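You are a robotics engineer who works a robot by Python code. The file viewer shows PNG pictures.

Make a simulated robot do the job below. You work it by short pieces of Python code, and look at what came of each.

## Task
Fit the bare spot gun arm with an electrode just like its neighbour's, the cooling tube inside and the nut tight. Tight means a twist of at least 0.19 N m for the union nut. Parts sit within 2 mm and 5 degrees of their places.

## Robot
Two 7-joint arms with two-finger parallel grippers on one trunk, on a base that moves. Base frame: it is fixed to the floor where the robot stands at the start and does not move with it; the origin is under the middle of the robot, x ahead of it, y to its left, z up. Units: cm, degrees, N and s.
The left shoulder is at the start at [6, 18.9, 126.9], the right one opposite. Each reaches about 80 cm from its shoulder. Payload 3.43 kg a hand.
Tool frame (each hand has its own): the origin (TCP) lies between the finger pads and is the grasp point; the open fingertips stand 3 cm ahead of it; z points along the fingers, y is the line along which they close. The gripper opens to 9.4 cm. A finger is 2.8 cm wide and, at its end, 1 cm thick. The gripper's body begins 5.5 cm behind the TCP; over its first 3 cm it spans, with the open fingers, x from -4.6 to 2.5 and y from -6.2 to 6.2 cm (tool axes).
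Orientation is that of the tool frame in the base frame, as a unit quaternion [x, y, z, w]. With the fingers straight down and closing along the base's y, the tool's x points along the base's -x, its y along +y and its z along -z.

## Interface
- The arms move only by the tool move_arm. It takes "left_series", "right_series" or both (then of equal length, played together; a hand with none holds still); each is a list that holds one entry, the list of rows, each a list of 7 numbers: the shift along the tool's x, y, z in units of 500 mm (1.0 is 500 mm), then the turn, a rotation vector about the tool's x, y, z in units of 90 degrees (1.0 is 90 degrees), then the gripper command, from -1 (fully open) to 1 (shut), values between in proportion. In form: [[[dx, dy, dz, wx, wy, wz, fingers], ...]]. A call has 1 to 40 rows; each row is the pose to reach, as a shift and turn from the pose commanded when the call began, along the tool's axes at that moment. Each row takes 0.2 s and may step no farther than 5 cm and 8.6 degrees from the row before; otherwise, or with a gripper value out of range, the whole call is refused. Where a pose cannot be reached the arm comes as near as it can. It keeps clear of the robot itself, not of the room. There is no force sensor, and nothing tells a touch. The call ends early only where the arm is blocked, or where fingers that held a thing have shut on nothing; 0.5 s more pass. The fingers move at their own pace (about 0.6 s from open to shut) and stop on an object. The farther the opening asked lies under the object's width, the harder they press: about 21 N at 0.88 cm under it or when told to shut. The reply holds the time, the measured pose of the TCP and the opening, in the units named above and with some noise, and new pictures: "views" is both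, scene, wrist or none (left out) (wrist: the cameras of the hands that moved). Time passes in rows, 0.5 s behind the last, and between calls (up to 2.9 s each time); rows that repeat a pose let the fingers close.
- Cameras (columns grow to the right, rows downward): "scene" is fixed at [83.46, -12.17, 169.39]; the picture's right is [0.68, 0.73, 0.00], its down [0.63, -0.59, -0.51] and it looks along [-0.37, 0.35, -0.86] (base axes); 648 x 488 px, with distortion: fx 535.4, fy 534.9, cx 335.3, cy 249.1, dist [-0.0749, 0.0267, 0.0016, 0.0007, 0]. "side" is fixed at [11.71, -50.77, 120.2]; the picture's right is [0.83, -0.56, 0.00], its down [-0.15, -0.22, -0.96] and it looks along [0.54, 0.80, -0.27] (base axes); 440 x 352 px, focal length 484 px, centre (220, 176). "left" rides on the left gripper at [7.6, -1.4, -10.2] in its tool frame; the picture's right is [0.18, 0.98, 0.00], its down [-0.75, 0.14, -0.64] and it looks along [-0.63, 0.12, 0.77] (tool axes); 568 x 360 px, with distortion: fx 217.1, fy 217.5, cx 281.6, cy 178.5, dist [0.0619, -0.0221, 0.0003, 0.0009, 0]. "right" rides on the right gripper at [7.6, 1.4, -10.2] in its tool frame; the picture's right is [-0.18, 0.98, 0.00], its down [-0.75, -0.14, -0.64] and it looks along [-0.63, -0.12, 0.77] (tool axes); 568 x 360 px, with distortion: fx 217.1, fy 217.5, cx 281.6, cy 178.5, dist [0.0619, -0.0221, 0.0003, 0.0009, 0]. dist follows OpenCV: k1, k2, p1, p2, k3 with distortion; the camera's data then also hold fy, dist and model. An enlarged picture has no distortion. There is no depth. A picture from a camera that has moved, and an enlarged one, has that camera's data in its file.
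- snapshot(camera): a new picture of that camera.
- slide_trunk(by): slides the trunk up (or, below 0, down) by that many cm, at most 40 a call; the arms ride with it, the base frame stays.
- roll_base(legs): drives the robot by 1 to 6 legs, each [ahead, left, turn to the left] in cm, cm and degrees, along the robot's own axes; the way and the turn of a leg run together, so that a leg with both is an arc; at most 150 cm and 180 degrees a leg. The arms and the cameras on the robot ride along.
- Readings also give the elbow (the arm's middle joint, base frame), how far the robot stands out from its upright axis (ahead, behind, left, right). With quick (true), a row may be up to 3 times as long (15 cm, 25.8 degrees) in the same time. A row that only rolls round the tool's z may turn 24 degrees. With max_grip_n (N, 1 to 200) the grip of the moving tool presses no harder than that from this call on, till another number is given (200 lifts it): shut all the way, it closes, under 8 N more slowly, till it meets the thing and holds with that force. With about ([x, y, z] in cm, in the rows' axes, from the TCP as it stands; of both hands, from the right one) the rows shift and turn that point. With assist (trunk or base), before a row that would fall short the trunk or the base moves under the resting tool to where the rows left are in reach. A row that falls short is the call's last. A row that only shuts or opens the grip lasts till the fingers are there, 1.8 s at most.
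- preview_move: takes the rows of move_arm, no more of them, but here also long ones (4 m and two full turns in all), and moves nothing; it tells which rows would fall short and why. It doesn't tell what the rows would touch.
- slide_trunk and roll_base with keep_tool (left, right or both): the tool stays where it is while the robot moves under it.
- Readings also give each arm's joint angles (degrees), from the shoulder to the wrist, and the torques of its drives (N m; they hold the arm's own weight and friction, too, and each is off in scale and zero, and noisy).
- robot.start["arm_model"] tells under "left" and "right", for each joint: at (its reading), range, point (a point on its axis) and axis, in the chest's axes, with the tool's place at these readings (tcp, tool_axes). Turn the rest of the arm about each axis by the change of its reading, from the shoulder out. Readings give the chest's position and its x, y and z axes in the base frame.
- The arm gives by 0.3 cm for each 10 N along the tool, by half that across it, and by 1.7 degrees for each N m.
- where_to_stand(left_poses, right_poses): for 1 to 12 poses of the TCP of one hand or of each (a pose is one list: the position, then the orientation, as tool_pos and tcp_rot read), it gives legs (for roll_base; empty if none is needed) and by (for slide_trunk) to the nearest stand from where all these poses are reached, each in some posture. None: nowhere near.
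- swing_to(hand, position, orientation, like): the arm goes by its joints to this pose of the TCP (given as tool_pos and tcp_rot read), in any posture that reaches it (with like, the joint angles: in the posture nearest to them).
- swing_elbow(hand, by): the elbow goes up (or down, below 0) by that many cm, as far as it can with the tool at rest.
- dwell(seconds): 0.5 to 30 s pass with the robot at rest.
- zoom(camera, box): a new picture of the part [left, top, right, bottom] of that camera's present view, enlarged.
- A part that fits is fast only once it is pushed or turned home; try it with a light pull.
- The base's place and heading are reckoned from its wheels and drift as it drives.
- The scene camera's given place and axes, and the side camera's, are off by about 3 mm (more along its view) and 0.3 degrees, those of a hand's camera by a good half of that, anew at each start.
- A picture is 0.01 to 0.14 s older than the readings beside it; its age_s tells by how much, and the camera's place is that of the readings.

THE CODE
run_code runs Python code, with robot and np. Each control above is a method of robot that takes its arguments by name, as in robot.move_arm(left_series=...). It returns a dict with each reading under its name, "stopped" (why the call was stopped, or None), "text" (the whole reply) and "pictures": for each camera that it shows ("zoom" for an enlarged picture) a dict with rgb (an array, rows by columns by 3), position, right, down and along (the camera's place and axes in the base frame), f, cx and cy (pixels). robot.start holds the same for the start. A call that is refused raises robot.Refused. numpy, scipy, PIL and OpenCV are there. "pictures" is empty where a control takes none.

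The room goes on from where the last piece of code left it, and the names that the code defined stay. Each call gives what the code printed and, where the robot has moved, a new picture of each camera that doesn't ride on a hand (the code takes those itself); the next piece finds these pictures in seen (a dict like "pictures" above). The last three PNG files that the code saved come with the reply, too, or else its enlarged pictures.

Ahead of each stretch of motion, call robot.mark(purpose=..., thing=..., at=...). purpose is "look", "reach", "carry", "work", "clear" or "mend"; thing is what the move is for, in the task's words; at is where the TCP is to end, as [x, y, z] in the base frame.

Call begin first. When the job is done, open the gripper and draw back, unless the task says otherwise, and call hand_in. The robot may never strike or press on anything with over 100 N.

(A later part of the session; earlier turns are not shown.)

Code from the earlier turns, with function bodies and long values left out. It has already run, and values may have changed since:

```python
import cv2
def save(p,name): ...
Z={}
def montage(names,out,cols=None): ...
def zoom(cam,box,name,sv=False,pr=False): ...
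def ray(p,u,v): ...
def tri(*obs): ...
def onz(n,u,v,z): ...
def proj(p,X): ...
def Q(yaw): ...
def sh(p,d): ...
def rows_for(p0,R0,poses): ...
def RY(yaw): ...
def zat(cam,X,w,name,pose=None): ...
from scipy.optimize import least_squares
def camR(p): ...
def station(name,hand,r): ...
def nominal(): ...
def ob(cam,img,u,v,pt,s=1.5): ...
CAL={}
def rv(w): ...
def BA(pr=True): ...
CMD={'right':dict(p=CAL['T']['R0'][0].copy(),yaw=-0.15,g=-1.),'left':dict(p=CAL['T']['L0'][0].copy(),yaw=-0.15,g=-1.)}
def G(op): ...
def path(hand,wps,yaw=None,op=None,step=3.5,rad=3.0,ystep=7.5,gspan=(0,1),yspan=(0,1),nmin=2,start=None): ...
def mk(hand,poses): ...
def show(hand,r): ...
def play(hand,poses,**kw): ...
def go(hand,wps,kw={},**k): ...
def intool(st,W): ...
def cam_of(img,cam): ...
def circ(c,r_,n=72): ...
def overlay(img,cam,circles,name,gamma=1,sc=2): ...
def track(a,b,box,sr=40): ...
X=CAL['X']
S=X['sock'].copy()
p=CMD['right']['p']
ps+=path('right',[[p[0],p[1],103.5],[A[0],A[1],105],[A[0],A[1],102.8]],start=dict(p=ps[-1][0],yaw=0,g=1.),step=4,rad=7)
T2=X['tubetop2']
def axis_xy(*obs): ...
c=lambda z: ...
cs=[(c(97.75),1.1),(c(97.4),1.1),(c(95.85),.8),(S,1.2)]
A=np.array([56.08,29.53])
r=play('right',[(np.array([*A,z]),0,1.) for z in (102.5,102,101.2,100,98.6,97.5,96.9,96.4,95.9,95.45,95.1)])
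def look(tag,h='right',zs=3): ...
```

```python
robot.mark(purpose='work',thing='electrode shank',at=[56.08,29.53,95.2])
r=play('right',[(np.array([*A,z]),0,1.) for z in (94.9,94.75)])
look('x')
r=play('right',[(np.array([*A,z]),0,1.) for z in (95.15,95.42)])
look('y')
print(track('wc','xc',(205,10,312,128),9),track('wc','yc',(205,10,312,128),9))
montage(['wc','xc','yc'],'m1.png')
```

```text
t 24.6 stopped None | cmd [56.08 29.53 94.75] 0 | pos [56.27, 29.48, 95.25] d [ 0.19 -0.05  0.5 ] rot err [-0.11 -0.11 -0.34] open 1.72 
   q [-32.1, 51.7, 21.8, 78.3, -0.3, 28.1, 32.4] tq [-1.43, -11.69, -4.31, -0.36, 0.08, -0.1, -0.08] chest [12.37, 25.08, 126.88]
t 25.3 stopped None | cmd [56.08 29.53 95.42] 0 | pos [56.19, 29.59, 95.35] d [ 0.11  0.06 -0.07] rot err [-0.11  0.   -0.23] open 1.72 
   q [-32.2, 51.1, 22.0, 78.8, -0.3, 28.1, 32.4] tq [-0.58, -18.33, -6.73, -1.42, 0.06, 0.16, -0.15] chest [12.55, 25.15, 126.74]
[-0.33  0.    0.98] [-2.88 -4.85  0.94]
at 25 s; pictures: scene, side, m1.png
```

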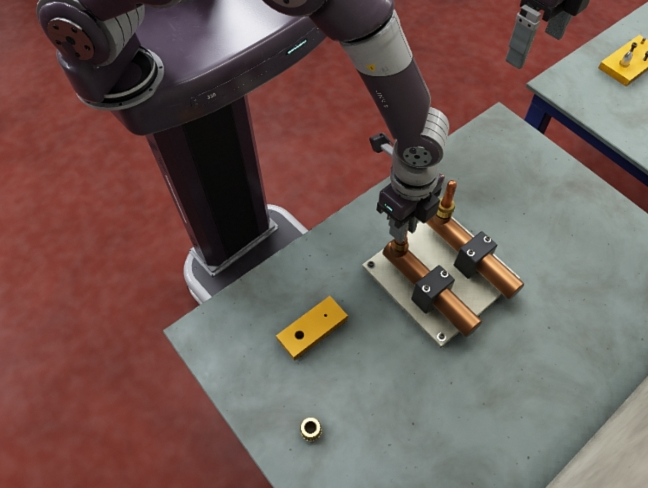

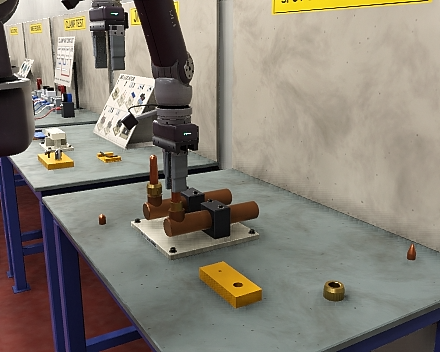

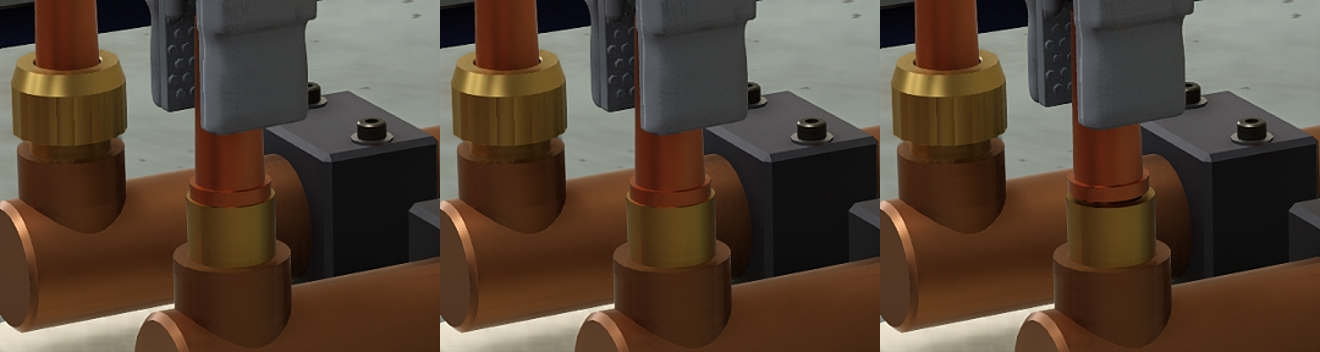

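```python
def crop(n,box,sc,name,g=.7):
    I=np.asarray(Z[n]['rgb'])[box[1]:box[3],box[0]:box[2]];Z[name]=dict(rgb=cv2.resize((255*(I/255.)**g).astype(np.uint8),None,fx=sc,fy=sc,interpolation=cv2.INTER_CUBIC))
for t in 'wxy': crop(t+'c',(150,60,320,260),2.5,'o'+t)
montage(['ow','ox','oy'],'m1.png')
for t in 'vwxy':
    print(t,Z[t+'a']['cx'],Z[t+'a']['cy'],'finger',track('va',t+'a',(315,105,400,215),20),'top',track('va',t+'a',(232,245,298,345),12),'flange',track('va',t+'a',(228,95,305,135),12))
    crop(t+'a',(170,40,370,357),1.6,'oa'+t)
for t in 'xy': print(t,'scene finger',track('wd',t+'d',(390,140,480,235),15),'flange',track('wc',t+'c',(185,160,276,198),9))
montage(['oa'+t for t in 'vwxy'],'m2.png')
def tri2(*obs):
    for i,(img,cam,u,v) in enumerate(obs): Z['_%d'%i]=cam_of(img,cam)
    return tri(*[('_%d'%i,o[2],o[3]) for i,o in enumerate(obs)])
def onz2(img,cam,u,v,z): Z['_']=cam_of(img,cam);return onz('_',u,v,z)
print(onz2('vd','scene',453,84,99.85),onz2('wd','scene',426,229,92.27))
```

```text
v 278.6 350.2 finger [0.01 0.02 1.  ] top [-0.04 -0.    1.  ] flange [0.01 0.01 1.  ]
w 274.6 350.4 finger [-3.8  12.1   0.77] top [-4.21 -0.03  0.81] flange [-3.85 -0.21  0.84]
x 282.5 342.1 finger [3.93 3.97 0.77] top [ 3.87 -7.02  0.82] flange [ 3.74 -8.51  0.82]
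y 278.6 342.1 finger [0.1  3.83 0.76] top [-0.57 -9.69  0.71] flange [ 0.65 -6.9   0.89]
x scene finger [-0.01 -0.12  1.  ] flange [-0.08 -0.03  1.  ]
y scene finger [-1.16 -7.78  1.  ] flange [-1.9  -4.85  0.93]
[57.52 30.48 99.85] [57.54 30.51 92.27]
at 25 s; pictures: m1.png, m2.png
```

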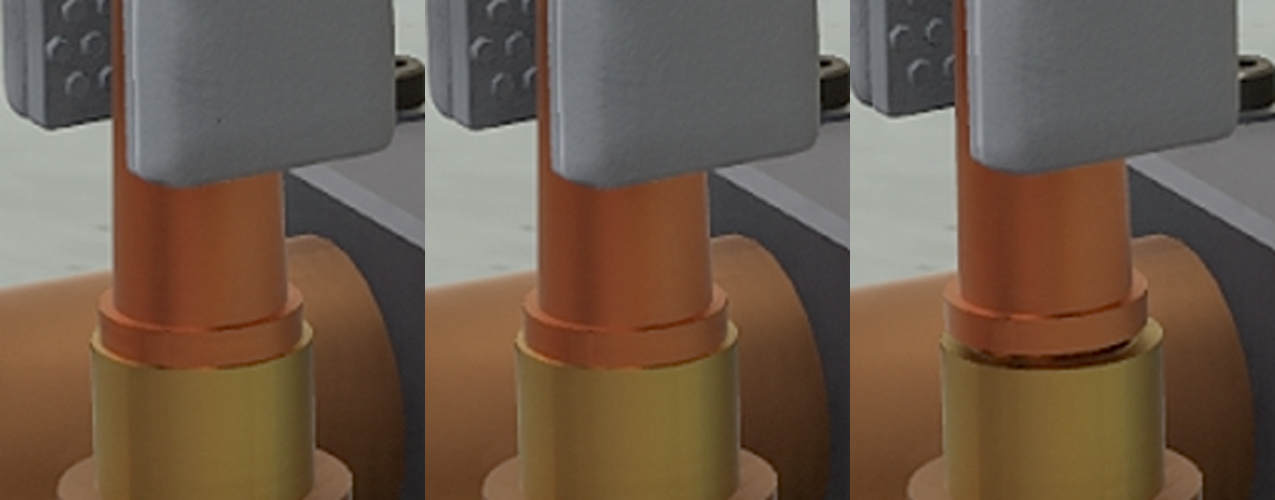

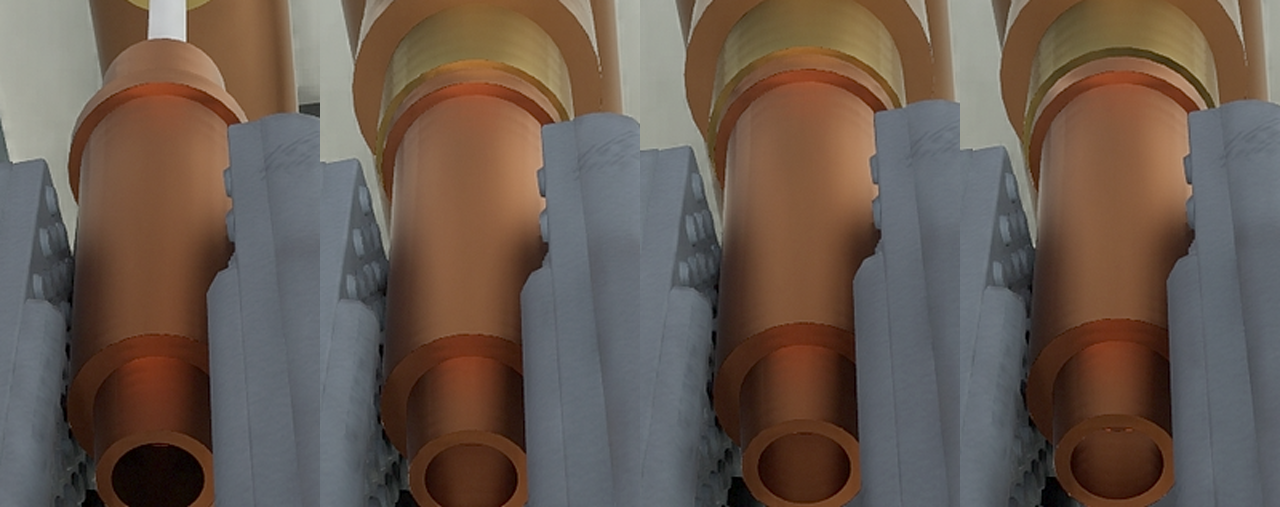

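```python
robot.mark(purpose='work',thing='electrode shank',at=[56.1,29.51,95.2])
A=np.array([56.10,29.51])
r=play('right',[(np.array([*A,z]),0,1.) for z in (96.2,97.2,97.4,96.9,96.2,95.6,95.1,94.7,94.4)])
look('x2')
r=play('right',[(np.array([*A,z]),0,1.) for z in (94.9,95.2,95.33)])
look('y2')
for t in('x2','y2'): print(t,track('wc',t+'c',(205,10,312,128),9),track('wd',t+'d',(390,140,480,235),15),'flange',track('wc',t+'c',(185,160,276,198),9))
for t in('w','x2','y2'): crop(t+'c',(150,60,320,260),2.5,'o'+t)
montage(['ow','ox2','oy2'],'m1.png')
```

```text
t 27.6 stopped None | cmd [56.1  29.51 94.4 ] 0 | pos [56.18, 29.63, 94.87] d [0.08 0.12 0.47] rot err [-0.23  0.34 -0.23] open 1.73 
   q [-32.0, 52.4, 21.9, 77.6, -0.1, 28.4, 32.1] tq [-0.41, -13.01, -4.85, -0.86, 0.09, -0.67, -0.15] chest [12.37, 24.99, 126.88]
t 28.4 stopped None | cmd [56.1  29.51 95.33] 0 | pos [56.15, 29.57, 95.23] d [ 0.05  0.06 -0.1 ] rot err [-0.11  0.23 -0.23] open 1.73 
   q [-32.0, 51.2, 22.1, 78.5, -0.1, 28.2, 32.0] tq [-0.05, -17.42, -7.03, -1.77, -0.1, 0.13, -0.03] chest [12.47, 25.11, 126.82]
x2 [2.34 9.   0.86] [ 0.45 12.09  1.  ] flange [ 0.17 -0.03  0.99]
y2 [-0.05 -3.18  0.96] [-0.34 -3.47  1.  ] flange [-1.38 -9.    0.8 ]
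at 28 s; pictures: scene, side, m1.png
```

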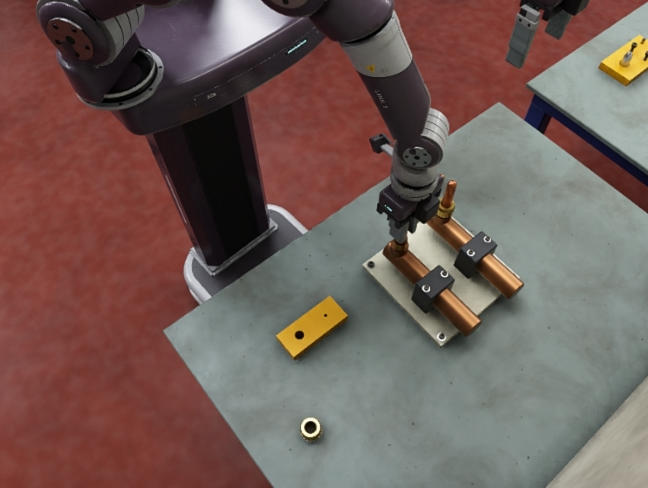

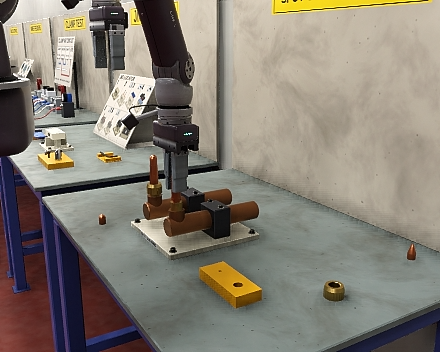

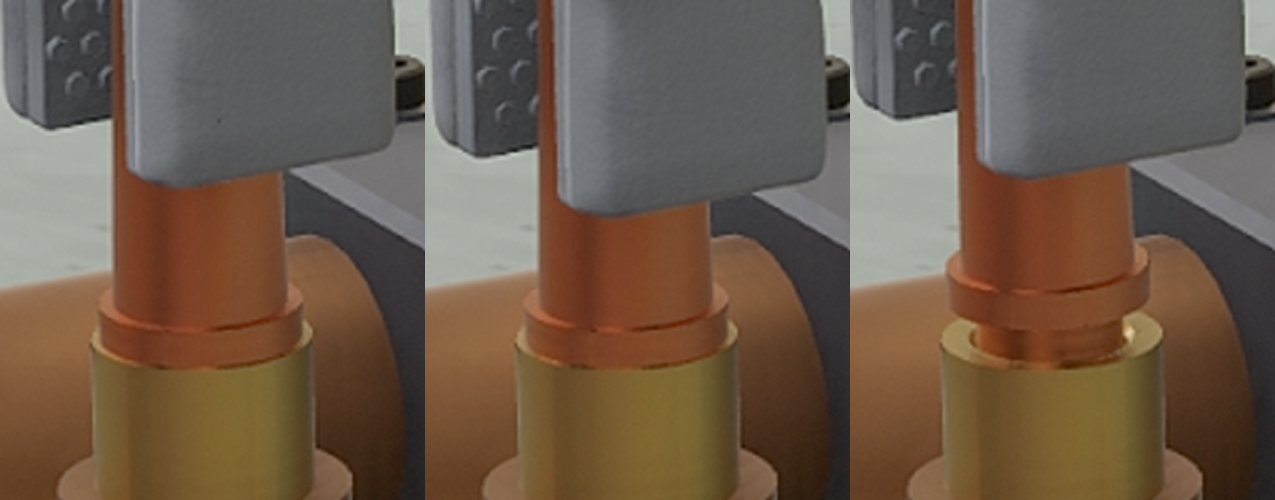

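```python
print('flange gap px',track('wc','y2c',(190,172,272,194),22))
robot.mark(purpose='work',thing='electrode shank',at=[56.1,29.51,94.9])
r=play('right',[(np.array([*A,z]),0,1.) for z in (96.1,96.9,96.9,96.3,95.6,95.1,94.8,94.62)])
look('x3')
r=play('right',[(np.array([*A,z]),0,1.) for z in (94.85,94.98)])
look('y3')
for t in('x3','y3'): print(t,track('x2c',t+'c',(205,20,312,138),9),track('x2d',t+'d',(390,150,480,245),15),'flange',track('wc',t+'c',(190,172,272,194),9))
for t in('x3','y3'): crop(t+'c',(150,60,320,260),2.5,'o'+t)
montage(['ow','ox3','oy3'],'m1.png')
```

```text
flange gap px [ -1.23 -15.13   0.88]
t 30.1 stopped None | cmd [56.1  29.51 94.62] 0 | pos [56.11, 29.47, 94.78] d [ 0.01 -0.04  0.16] rot err [-0.11  0.23 -0.23] open 1.73 
   q [-31.9, 51.9, 22.2, 77.9, -0.1, 27.9, 32.1] tq [-1.42, -14.83, -5.16, -0.75, 0.12, 0.11, -0.12] chest [12.45, 25.11, 126.84]
t 30.9 stopped None | cmd [56.1  29.51 94.98] 0 | pos [56.09, 29.47, 94.82] d [-0.01 -0.04 -0.16] rot err [-0.11  0.23 -0.23] open 1.73 
   q [-32.0, 51.6, 22.3, 78.2, 0.0, 27.8, 32.0] tq [0.4, -18.34, -6.73, -1.07, -0.1, 0.3, -0.02] chest [12.53, 25.22, 126.79]
x3 [0.04 0.5  0.99] [-2.73  1.06  1.  ] flange [0.34 0.35 0.96]
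y3 [-0.96 -0.61  0.99] [-2.94 -1.37  1.  ] flange [-0.36 -0.81  0.96]
at 31 s; pictures: scene, side, m1.png
```

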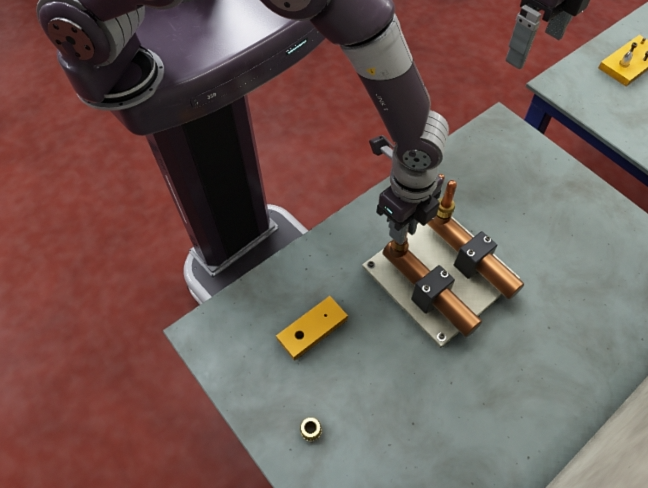

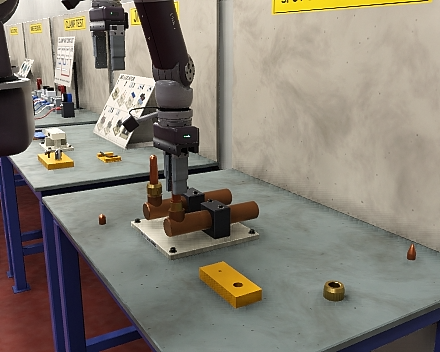

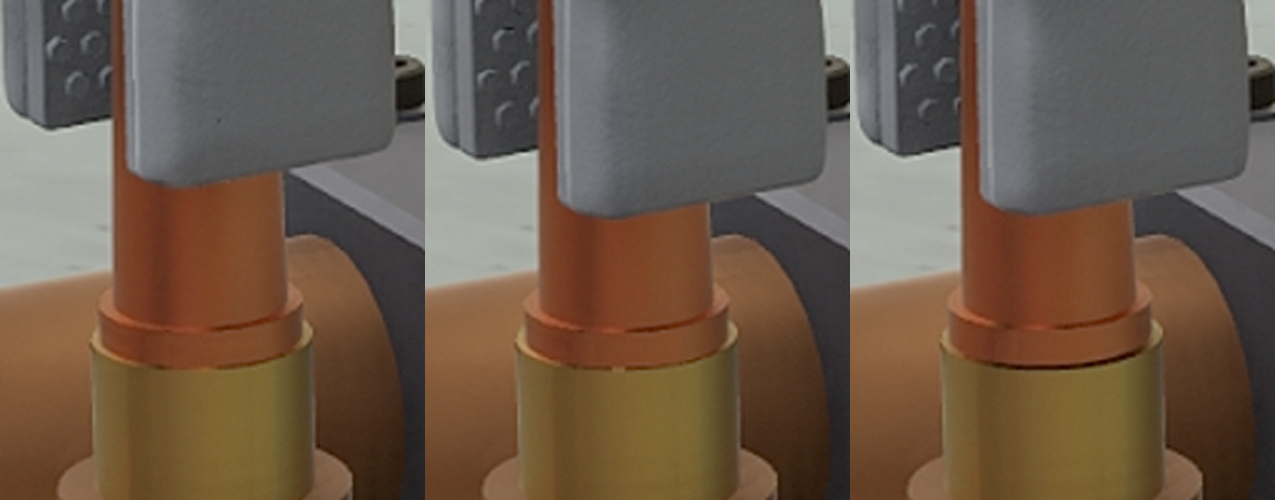

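```python
X=CAL['X'];N=X['nuttop'].copy()
def z_at(img,cam,u,v,xy,r_=0):
    o,d=ray(cam_of(img,cam),u,v);D=np.linalg.norm(np.array(xy[:2])-o[:2])-r_;return o[2]+d[2]*D/np.linalg.norm(d[:2])
zt=z_at('b2','side',214,267,N,1.68)
print('nut',N,'bottom',zt,'knurl top',z_at('b2','side',215,208,N,1.68),'cap bottom',z_at('b1','side',202,219,X['captop'],.8),'holder bottom',z_at('a3','side',223,338,X['H2']))
print('camera lowest',z_at('te','side',300,320,CAL['C']['R5'][0])-CAL['T']['R5'][0][2])
print('neighbour nut bottom/top',z_at('e2','side',228,218,X['nbtop'],1.68),z_at('e2','side',223,92,X['nbtop']),'boss',z_at('e2','side',228,241,X['nbtop'],1.6))
assert 79.7<zt<80.15
robot.mark(purpose='clear',thing='electrode shank',at=[56.1,29.51,94.72])
r=play('right',[(np.array([*A,94.72]),0,1.),(np.array([*A,94.72]),0,G(3.2))])
tg=[float(N[0]),float(N[1]+.05),83.35]
robot.mark(purpose='reach',thing='union nut',at=tg)
r=go('right',[[A[0],A[1],103.5],[tg[0],tg[1],92],tg],op=5.2,gspan=(0,.4),yaw=110,yspan=(.05,.9),step=4,rad=3.5,ystep=8.4)
station('R8','right',r)
zat('right',N+[0,0,-1],160,'aa');zat('side',N,70,'ab');zat('side',S+[0,0,3],60,'ac');zat('scene',S+[0,0,3],60,'ad')
montage(['aa','ab','ac','ad'],'m1.png',2)
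```

```text
nut [67.79 -2.23 82.04] bottom 79.9604657329054 knurl top 81.40201884284275 cap bottom 80.00412446218135 holder bottom 79.96844805956688
camera lowest 9.173939976972036
neighbour nut bottom/top 88.81230215606593 90.90012250842827 boss 88.31439222974868
t 31.5 stopped None | cmd [56.1  29.51 94.72] 0 | pos [56.18, 29.61, 94.71] d [ 0.08  0.1  -0.01] rot err [-0.11  0.23 -0.23] open 3.23 
   q [-32.0, 52.0, 22.4, 78.0, -0.1, 27.7, 32.0] tq [0.23, -16.96, -6.79, -1.67, -0.03, 0.07, -0.15] chest [12.64, 25.1, 126.87]
t 35.9 stopped None | cmd [67.79 -2.18 83.35] 110.0 | pos [67.98, -2.22, 83.32] d [ 0.19 -0.04 -0.03] rot err [-0.07 -0.09  0.04] open 5.22 
   q [9.4, 84.8, 9.5, 49.5, 0.1, 36.0, -119.7] tq [-0.08, -19.85, -7.06, -1.7, -0.08, -0.1, -0.09] chest [12.6, 24.99, 126.94]
at 36 s; pictures: scene, side, m1.png
```

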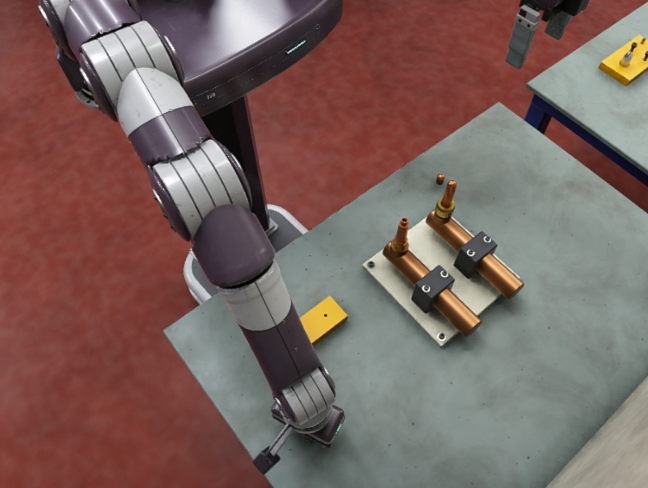

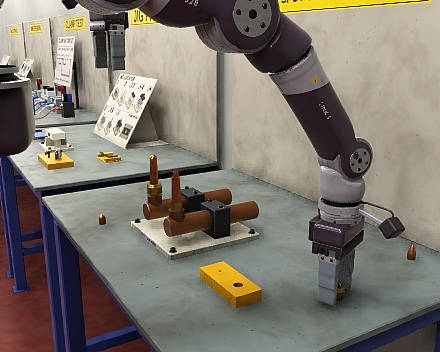

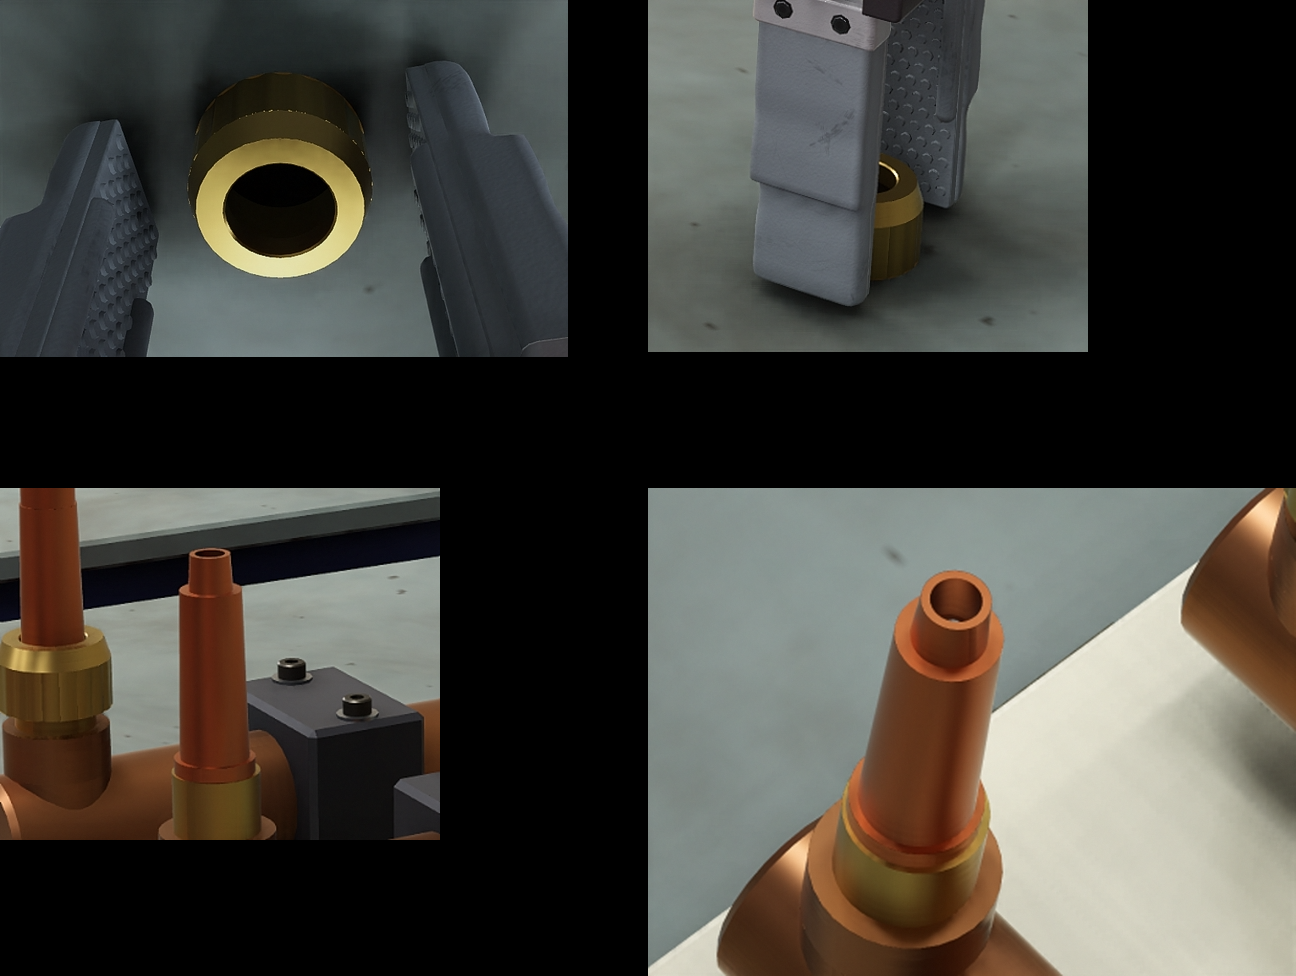

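```python
from scipy.ndimage import map_coordinates, gaussian_filter
def fitcirc(p,c,r_,w=.15,arc=None,it=3,fixr=False):
    I=gaussian_filter(np.asarray(p['rgb']).astype(float),(0.8,0.8,0));c=np.array(c,float)
    a=np.radians(np.arange(0,360,4) if arc is None else np.array(arc));U=np.stack([np.cos(a),np.sin(a),0*a],1)
    for k in range(it):
        s=np.linspace(-w,w,61);E=[]
        for u in U:
            W=c+np.outer(r_+s,u);q=proj(p,W)
            v=np.stack([map_coordinates(I[...,j],[q[:,1]-.5,q[:,0]-.5],order=1,mode='nearest') for j in range(3)],1)
            g=np.linalg.norm(np.gradient(gaussian_filter(v,(2,0)),axis=0),axis=1);E.append(W[g.argmax()])
        E=np.array(E);f=least_squares(lambda x:np.linalg.norm(E[:,:2]-x[:2],axis=1)-(r_ if fixr else x[2]),[c[0],c[1],r_],loss='cauchy',f_scale=.01)
        c[:2]=f.x[:2];r_=r_ if fixr else f.x[2];w*=.7
    return c,r_,np.median(np.abs(f.fun))
def toolcam(img,hand):
    p=dict(Z[img]);t,M=CAL['M'][hand];p.update(position=t,right=M[:,0],down=M[:,1],along=M[:,2]);return p
ob('R8','aa',280.5,211,'nuttop');ob('R8','aa',118,120,('R8',1,-1),2);ob('R8','aa',406,68,('R8',1,1),2)
ob('side','ac',209.5,64.5,'shanktop2',1);ob('scene','ad',308.5,113,'shanktop2',1)
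ob('side','ab',299,208,('R8',1,-1),2);ob('side','ab',222,296,('R8',1,1),2)
BA(False);X=CAL['X'];S=X['sock'].copy();e=intool('R8',X['nuttop']);print(e,X['shanktop2'],S,CAL['T']['R8'][0],CAL['x'][12:18])
c,r_,m=fitcirc(toolcam('aa','right'),e,1.4);print(c,r_,m)
print(fitcirc(toolcam('aa','right'),e,.97,.1))
```

```text
[-0.1   0.13  1.26] [56.08 29.55 96.02] [56.13 29.58 89.88] [67.94 -2.27 83.32] [ 0.01  0.16  0.04 -0.1  -0.2   0.06]
[-0.12  0.12  1.26] 1.4989324109992674 0.0024697263742945452
(array([-0.13,  0.12,  1.26]), np.float64(1.022529991312278), np.float64(0.0020475535395100275))
at 36 s; pictures: none, as the robot has not moved
```

```python
p=CMD['right']['p']+RY(110).apply([-.11,.12,0.08])
robot.mark(purpose='reach',thing='union nut',at=p.tolist())
r=play('right',[(p,110,G(4.3)),(p,110,1.)])
NB=[200,50,360,151]
def nutfit(tag,z=1.2):
    zoom('right',NB,tag);p=toolcam(tag,'right');c=np.array([0,0,z])
    c,r_,m=fitcirc(p,c,1.5,.2,arc=list(range(-60,60,4))+list(range(130,230,4)))
    o=p['position'];c=o+(c-o)*1.5/r_
    print('nut top in tool',c.round(3).tolist(),round(m,4));return c
nutfit('ba');montage(['ba'],'m1.png')
```

```text
t 36.9 stopped None | cmd [67.64 -2.11 83.27] 110 | pos [67.69, -2.21, 83.24] d [ 0.05 -0.1  -0.03] rot err [-0.09  0.07  0.04] open 3.33 
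   q [9.3, 84.4, 9.9, 50.1, 0.1, 35.6, -119.6] tq [-0.15, -19.55, -6.82, -1.62, -0.09, 0.05, -0.08] chest [12.61, 24.99, 126.94]
nut top in tool [-0.072, -0.014, 1.305] 0.0054
at 37 s; pictures: scene, side, m1.png
```

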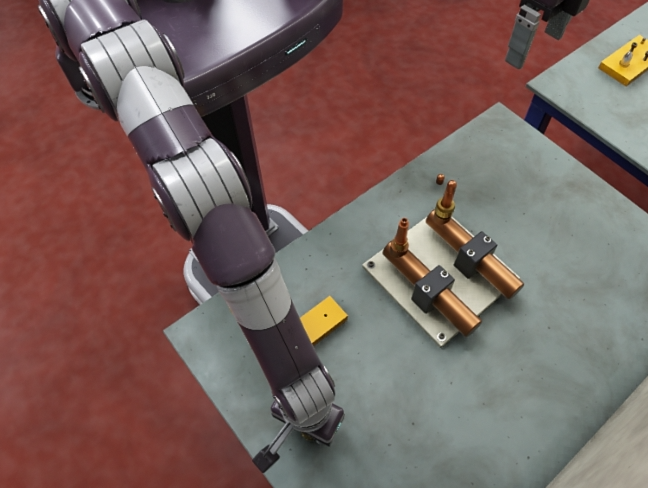

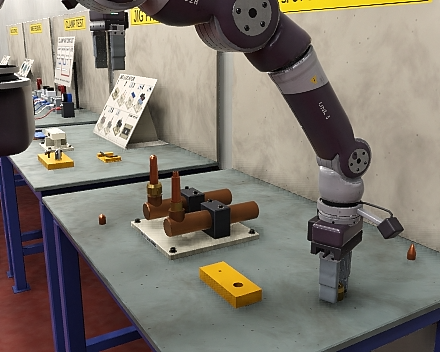

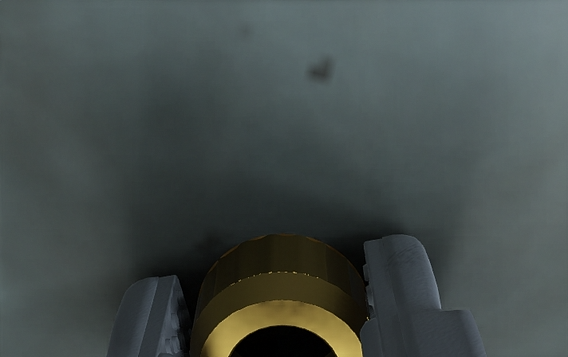

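```python
NB=[200,100,360,201];nutfit('ba')
p=CMD['right']['p'];A=np.array([56.07,29.52])
robot.mark(purpose='carry',thing='union nut',at=[56.1,29.5,92.6])
ps=path('right',[[p[0]-1,p[1]+2,94],[A[0]+2,A[1]-6,102],[A[0],A[1],102],[A[0],A[1],99.9]],yaw=195,yspan=(.03,.9),step=4,rad=6,ystep=8.4)
print(robot.preview_move(right_series=[mk('right',ps)])['text'])
r=play('right',ps)
station('R9','right',r)
nutfit('bb');T2=X['shanktop2']
zat('left',T2+[0,0,0],110,'bc');zat('side',T2+[0,0,0],60,'bd');zat('scene',T2+[0,0,0],60,'be')
montage(['bb','bc','bd','be'],'m1.png',2)
```

```text
nut top in tool [-0.045, -0.002, 1.247] 0.0029
every row is in reach
t 40.4 stopped None | cmd [56.07 29.52 99.9 ] 195.0 | pos [56.18, 29.61, 99.88] d [ 0.11  0.09 -0.02] rot err [-0.21 -0.14 -0.18] open 3.33 
   q [-32.1, 45.3, 19.9, 83.1, -0.4, 31.6, -162.7] tq [-0.18, -17.57, -7.19, -1.69, -0.08, -0.08, -0.03] chest [12.53, 25.1, 127.05]
nut top in tool [-0.04, 0.001, 1.243] 0.0032
at 40 s; pictures: scene, side, m1.png
```

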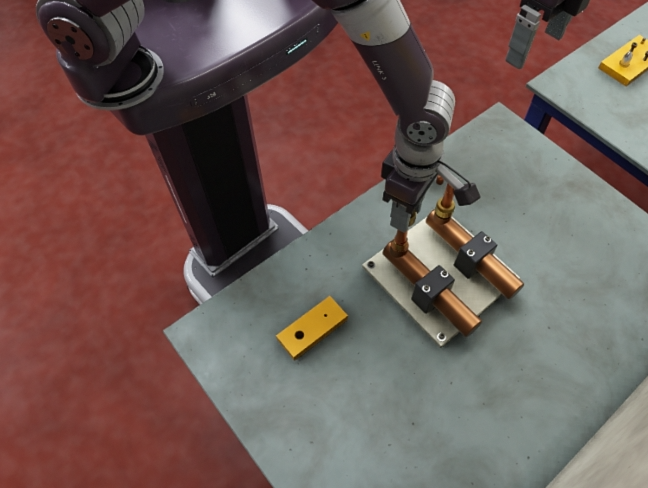

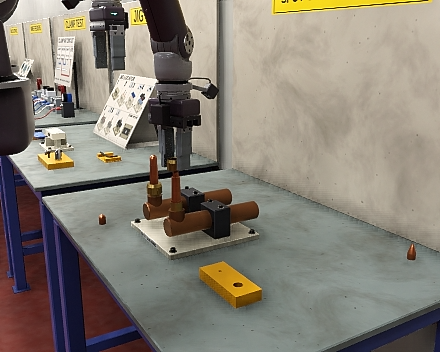

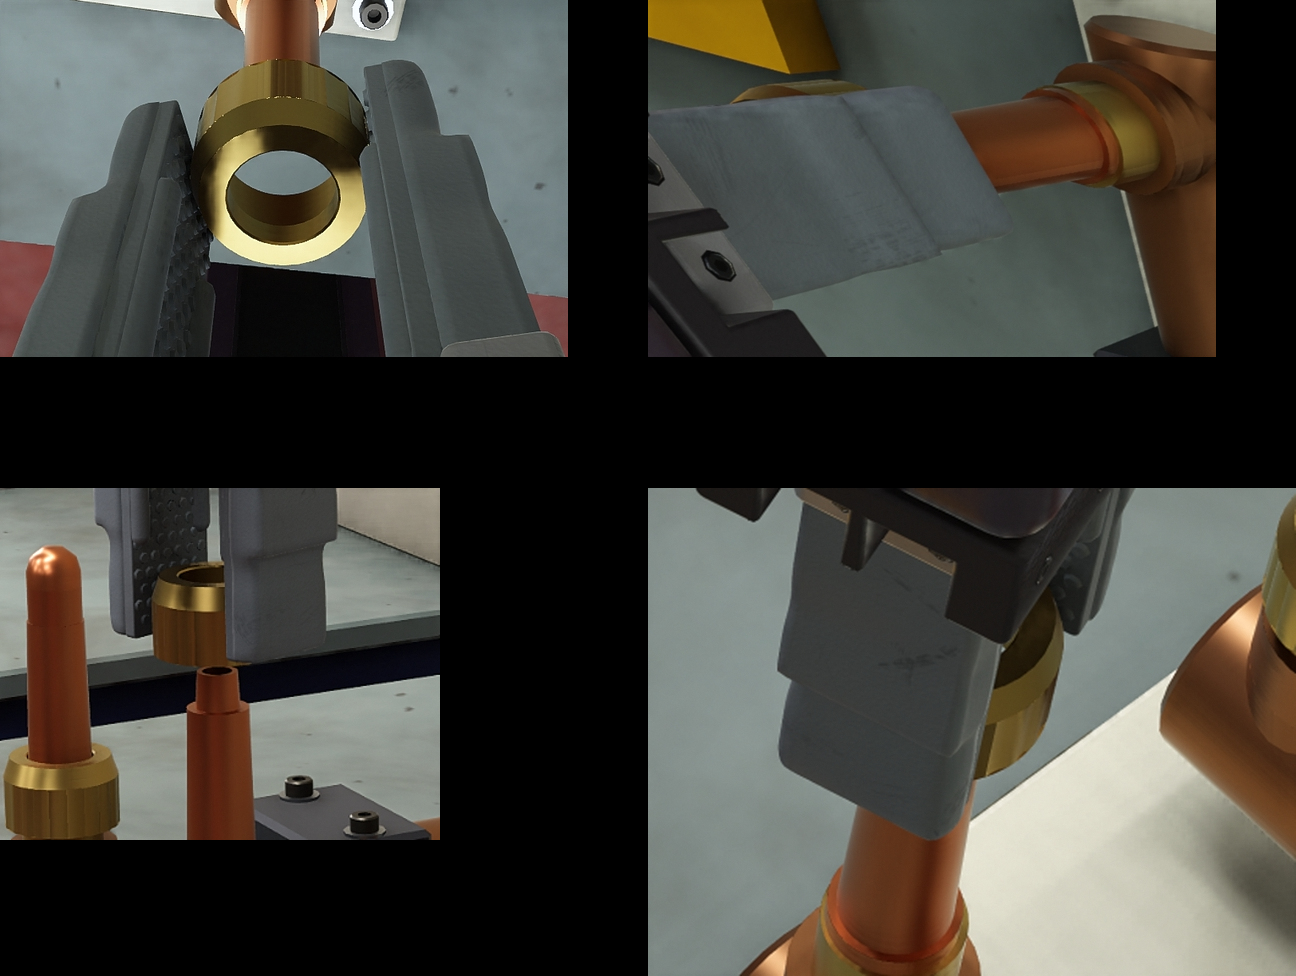

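```python
zat('right',S+[4,0,-2],220,'bf');save(Z['bf'],'m2.png')
ob('R9','bb',374,14,'bolt1');ob('R9','bb',177,100,('R9',1,-1),2);ob('R9','bb',364,67,('R9',1,1),2)
ob('side','bd',133,150,('R9',-1,-1),2);ob('side','bd',227,168,('R9',-1,1),2);ob('scene','be',430,148,('R9',1,-1),2.5);ob('scene','be',321,323,('R9',1,1),3)
BA(False);X=CAL['X'];S=X['sock'].copy();p,R=CAL['T']['R9'];nt=p+R@np.array([-.04,0,1.24]);print(p,nt,S,intool('R9',S))
cs=[([S[0],S[1],nt[2]],1.5),([S[0],S[1],nt[2]-.65],1.7),([S[0],S[1],nt[2]-2.08],1.7)]
overlay('bd','side',cs,'o0');overlay('be','scene',cs,'o1',.7);Z['o1']['rgb']=Z['o1']['rgb'][:704,400:1000];montage(['o0','o1'],'m1.png')
```

```text
[56.14 29.55 99.91] [56.1  29.54 98.67] [56.15 29.57 89.88] [ 0.   -0.05 10.02]
at 40 s; pictures: m2.png, m1.png
```

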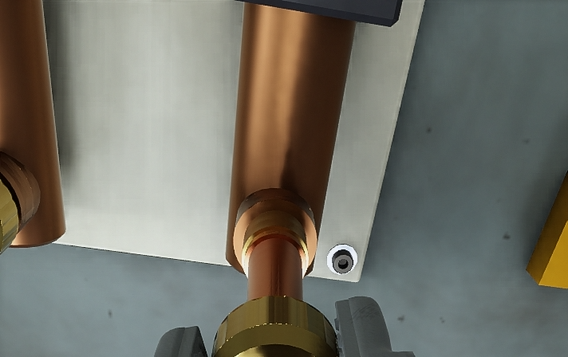

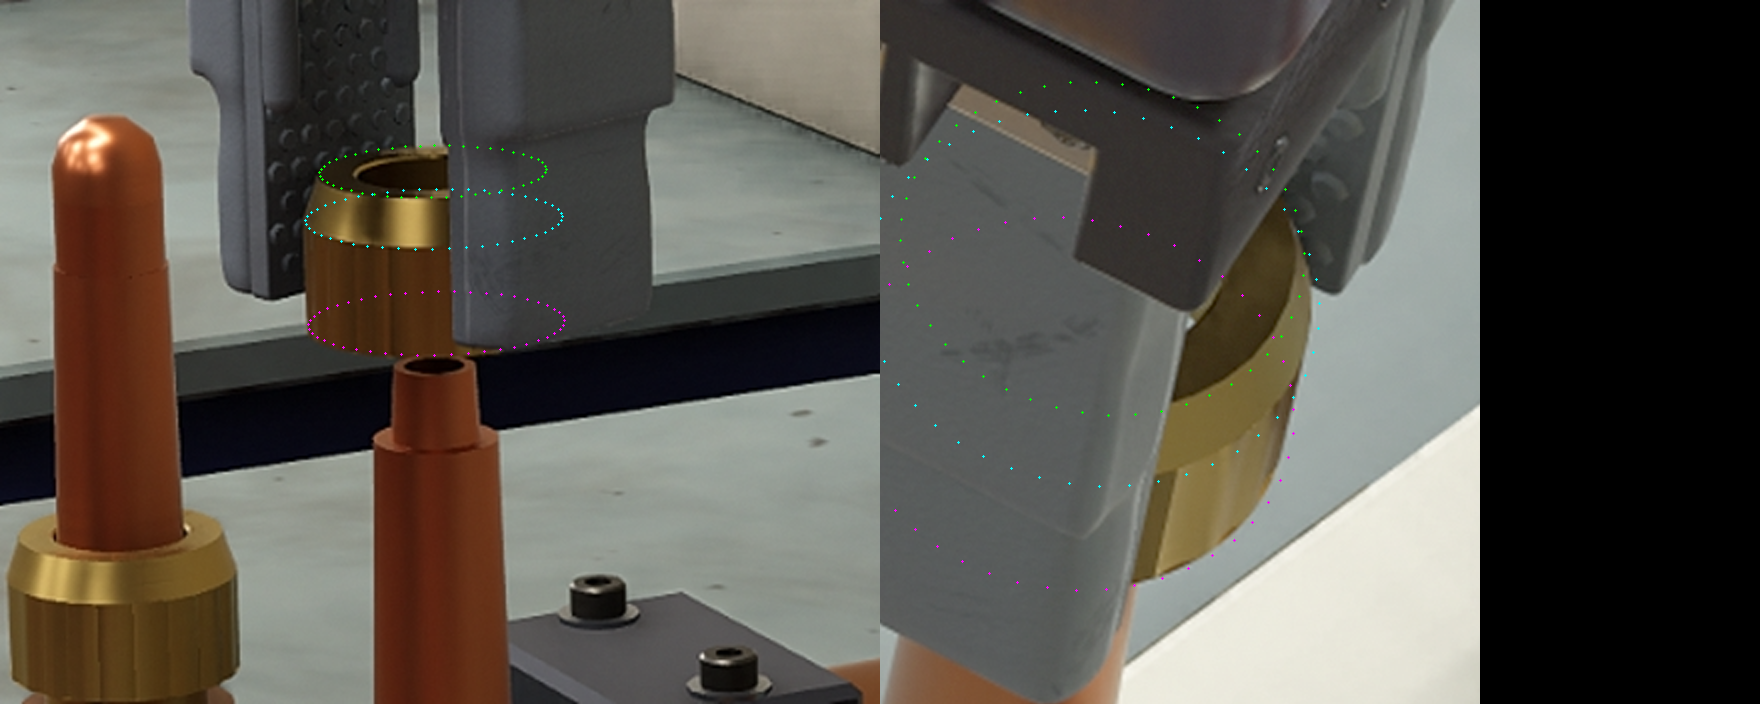

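```python
A=np.array([56.11,29.54])
robot.mark(purpose='carry',thing='union nut',at=[56.11,29.54,92.8])
r=play('right',[(np.array([*A,z]),195,1.) for z in (99.5,98.6,97.3,96,94.9,94.1,93.5,93.1,92.8)])
def nlook(tag,zt=None):
    nutfit(tag+'a');zat('left',S+[0,0,2],90,tag+'b');zoom('side',[145,175,205,223],tag+'c');zoom('scene',[370,212,434,260],tag+'d')
    overlay(tag+'c','side',[([S[0],S[1],88.81],1.7)],'o0',.7)
    montage([tag+'a',tag+'b',tag+'d'],'m2.png',3);save(Z['o0'],'m1.png')
nlook('ca')
```

```text
t 42.5 stopped None | cmd [56.11 29.54 92.8 ] 195 | pos [56.06, 29.57, 92.73] d [-0.05  0.03 -0.07] rot err [-0.23 -0.03 -0.18] open 3.33 
   q [-32.1, 55.6, 21.6, 76.7, -0.5, 26.1, -162.6] tq [-0.03, -18.25, -7.26, -1.75, -0.07, -0.1, -0.08] chest [12.53, 25.12, 127.05]
nut top in tool [-0.028, -0.001, 1.225] 0.0054
at 43 s; pictures: scene, side, m2.png, m1.png
```

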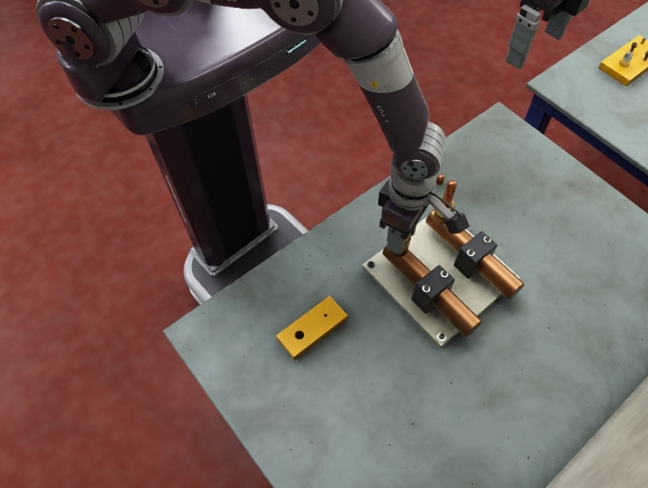

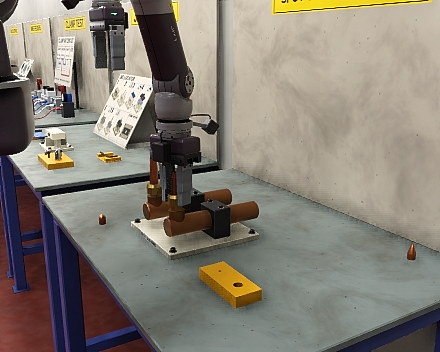

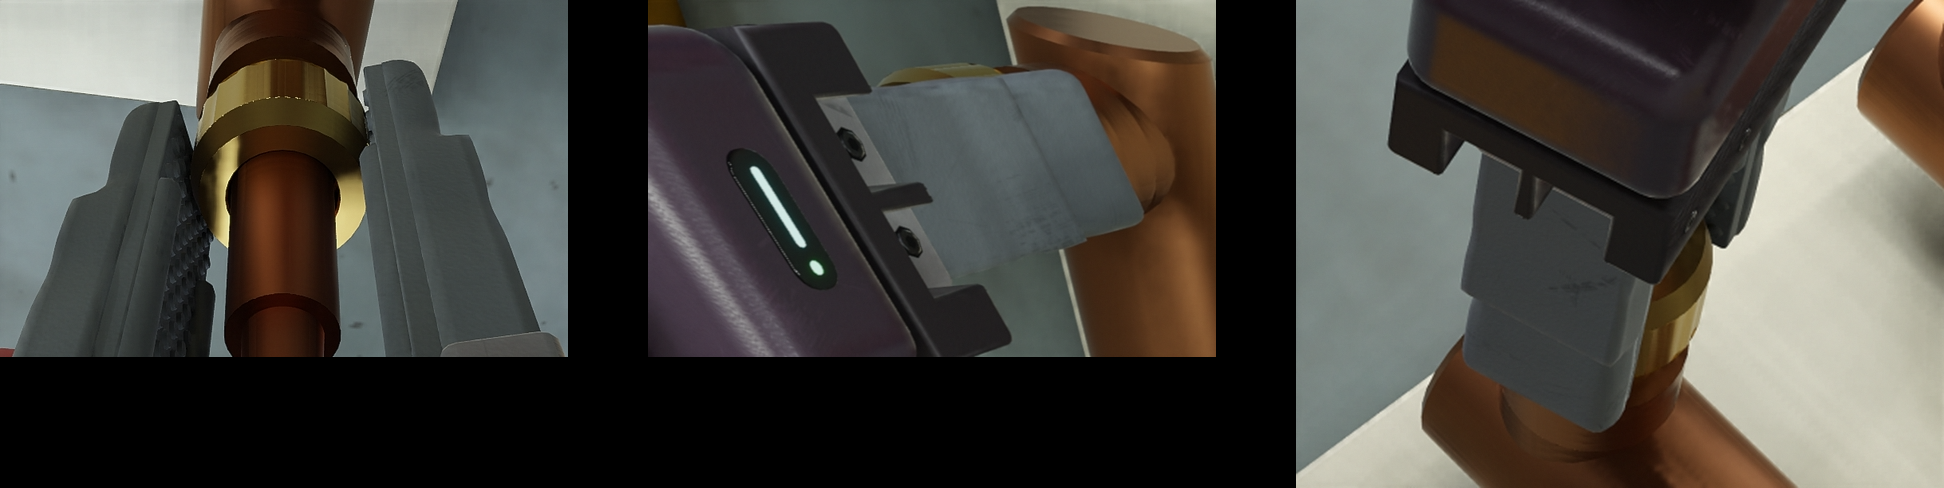

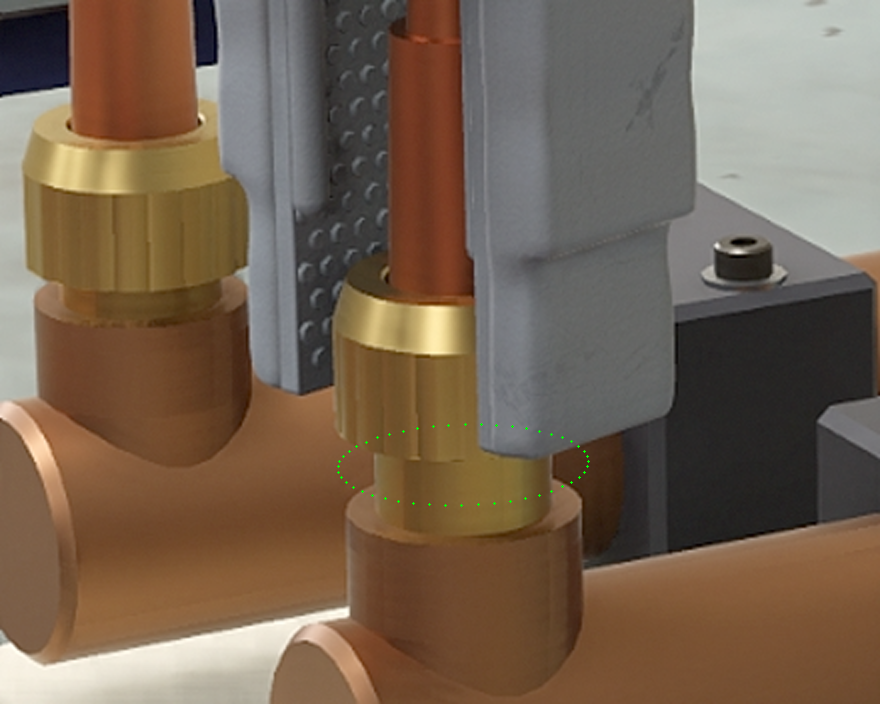

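```python
robot.mark(purpose='carry',thing='union nut',at=[56.11,29.54,92.3])
r=play('right',[(np.array([*A,z]),195,1.) for z in (92.52,92.3)])
nlook('cb');print(track('cac','cbc',(168,150,236,236),25))
```

```text
t 43.2 stopped None | cmd [56.11 29.54 92.3 ] 195 | pos [56.2, 29.56, 92.69] d [0.09 0.02 0.39] rot err [-0.21 -0.14 -0.05] open 3.33 
   q [-32.1, 56.1, 21.5, 76.1, -0.4, 26.3, -162.8] tq [-0.04, -14.87, -6.09, -1.65, -0.04, -0.39, -0.07] chest [12.49, 25.07, 127.04]
nut top in tool [-0.054, 0.001, 1.309] 0.0056
[0.61 6.04 1.  ]
at 43 s; pictures: scene, side, m2.png, m1.png
```

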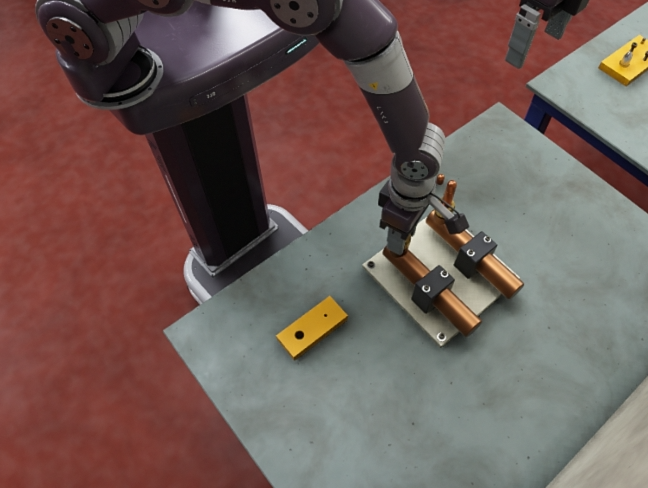

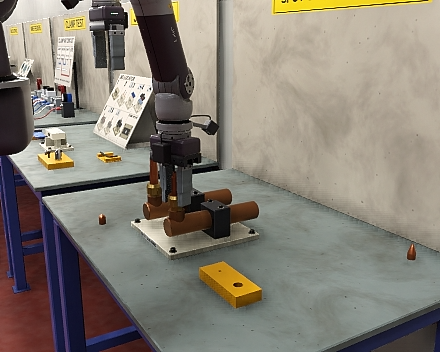

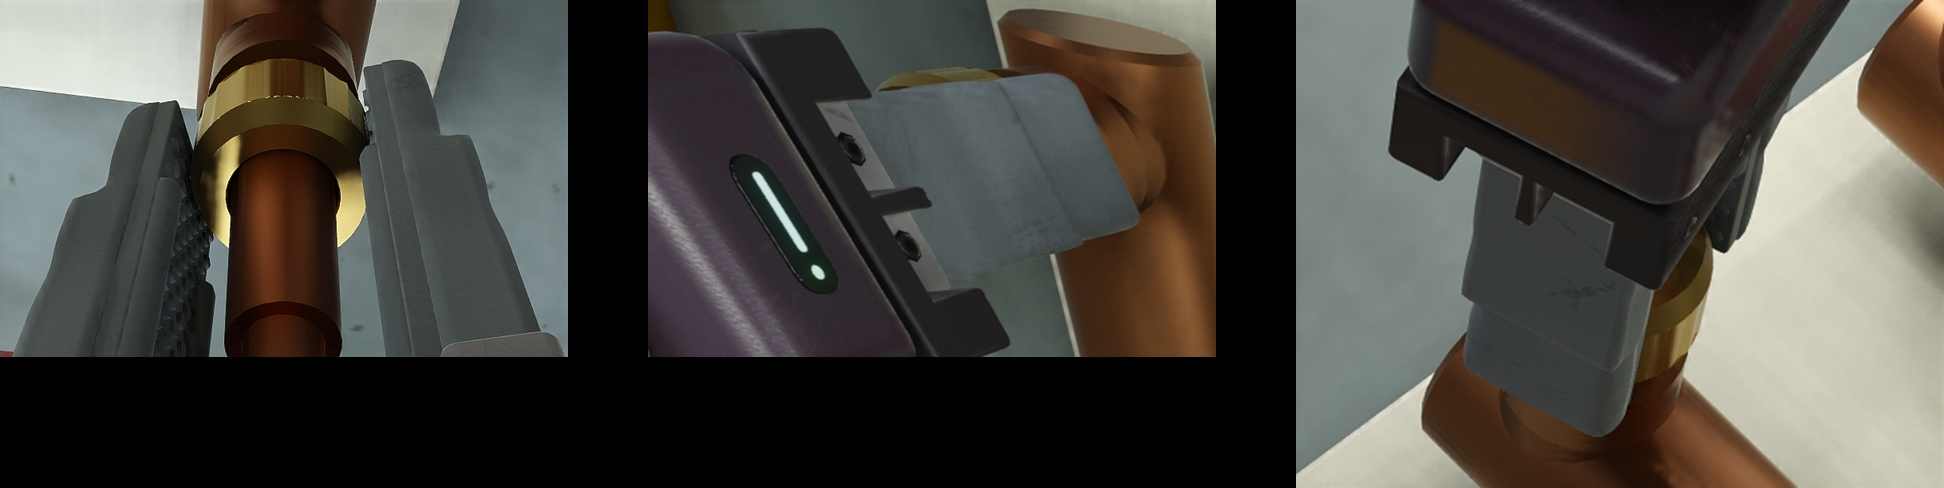

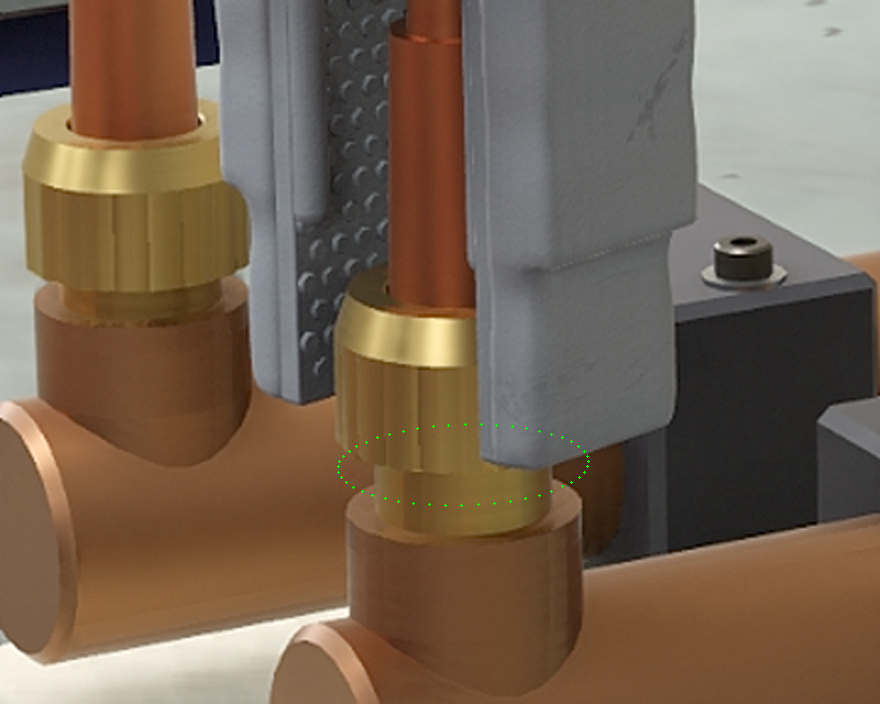

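```python
def roll(hand,y1,step=22,**kw):
    c=CMD[hand];n=int(np.ceil(abs(y1-c['yaw'])/step))+1;v=np.ones(n);v[0]=v[-1]=.5;f=np.cumsum(v)/v.sum()
    return [(c['p'].copy(),c['yaw']+(y1-c['yaw'])*t,c['g']) for t in f]
robot.mark(purpose='work',thing='union nut',at=[56.11,29.54,92.3])
r=play('right',roll('right',15,20))
nlook('cc');print(track('cbc','ccc',(168,150,236,240),25))
```

```text
t 45.5 stopped None | cmd [56.11 29.54 92.3 ] 15.0 | pos [56.04, 29.59, 92.45] d [-0.07  0.05  0.15] rot err [0.1  0.13 0.17] open 3.33 
   q [-31.9, 55.6, 22.8, 75.2, 0.3, 26.5, 16.2] tq [0.04, -15.84, -6.36, -1.87, -0.03, -0.49, -0.07] chest [12.53, 25.09, 127.02]
nut top in tool [-0.017, 0.006, 1.251] 0.0084
[0.34 2.68 0.98]
at 45 s; pictures: scene, side, m2.png, m1.png
```

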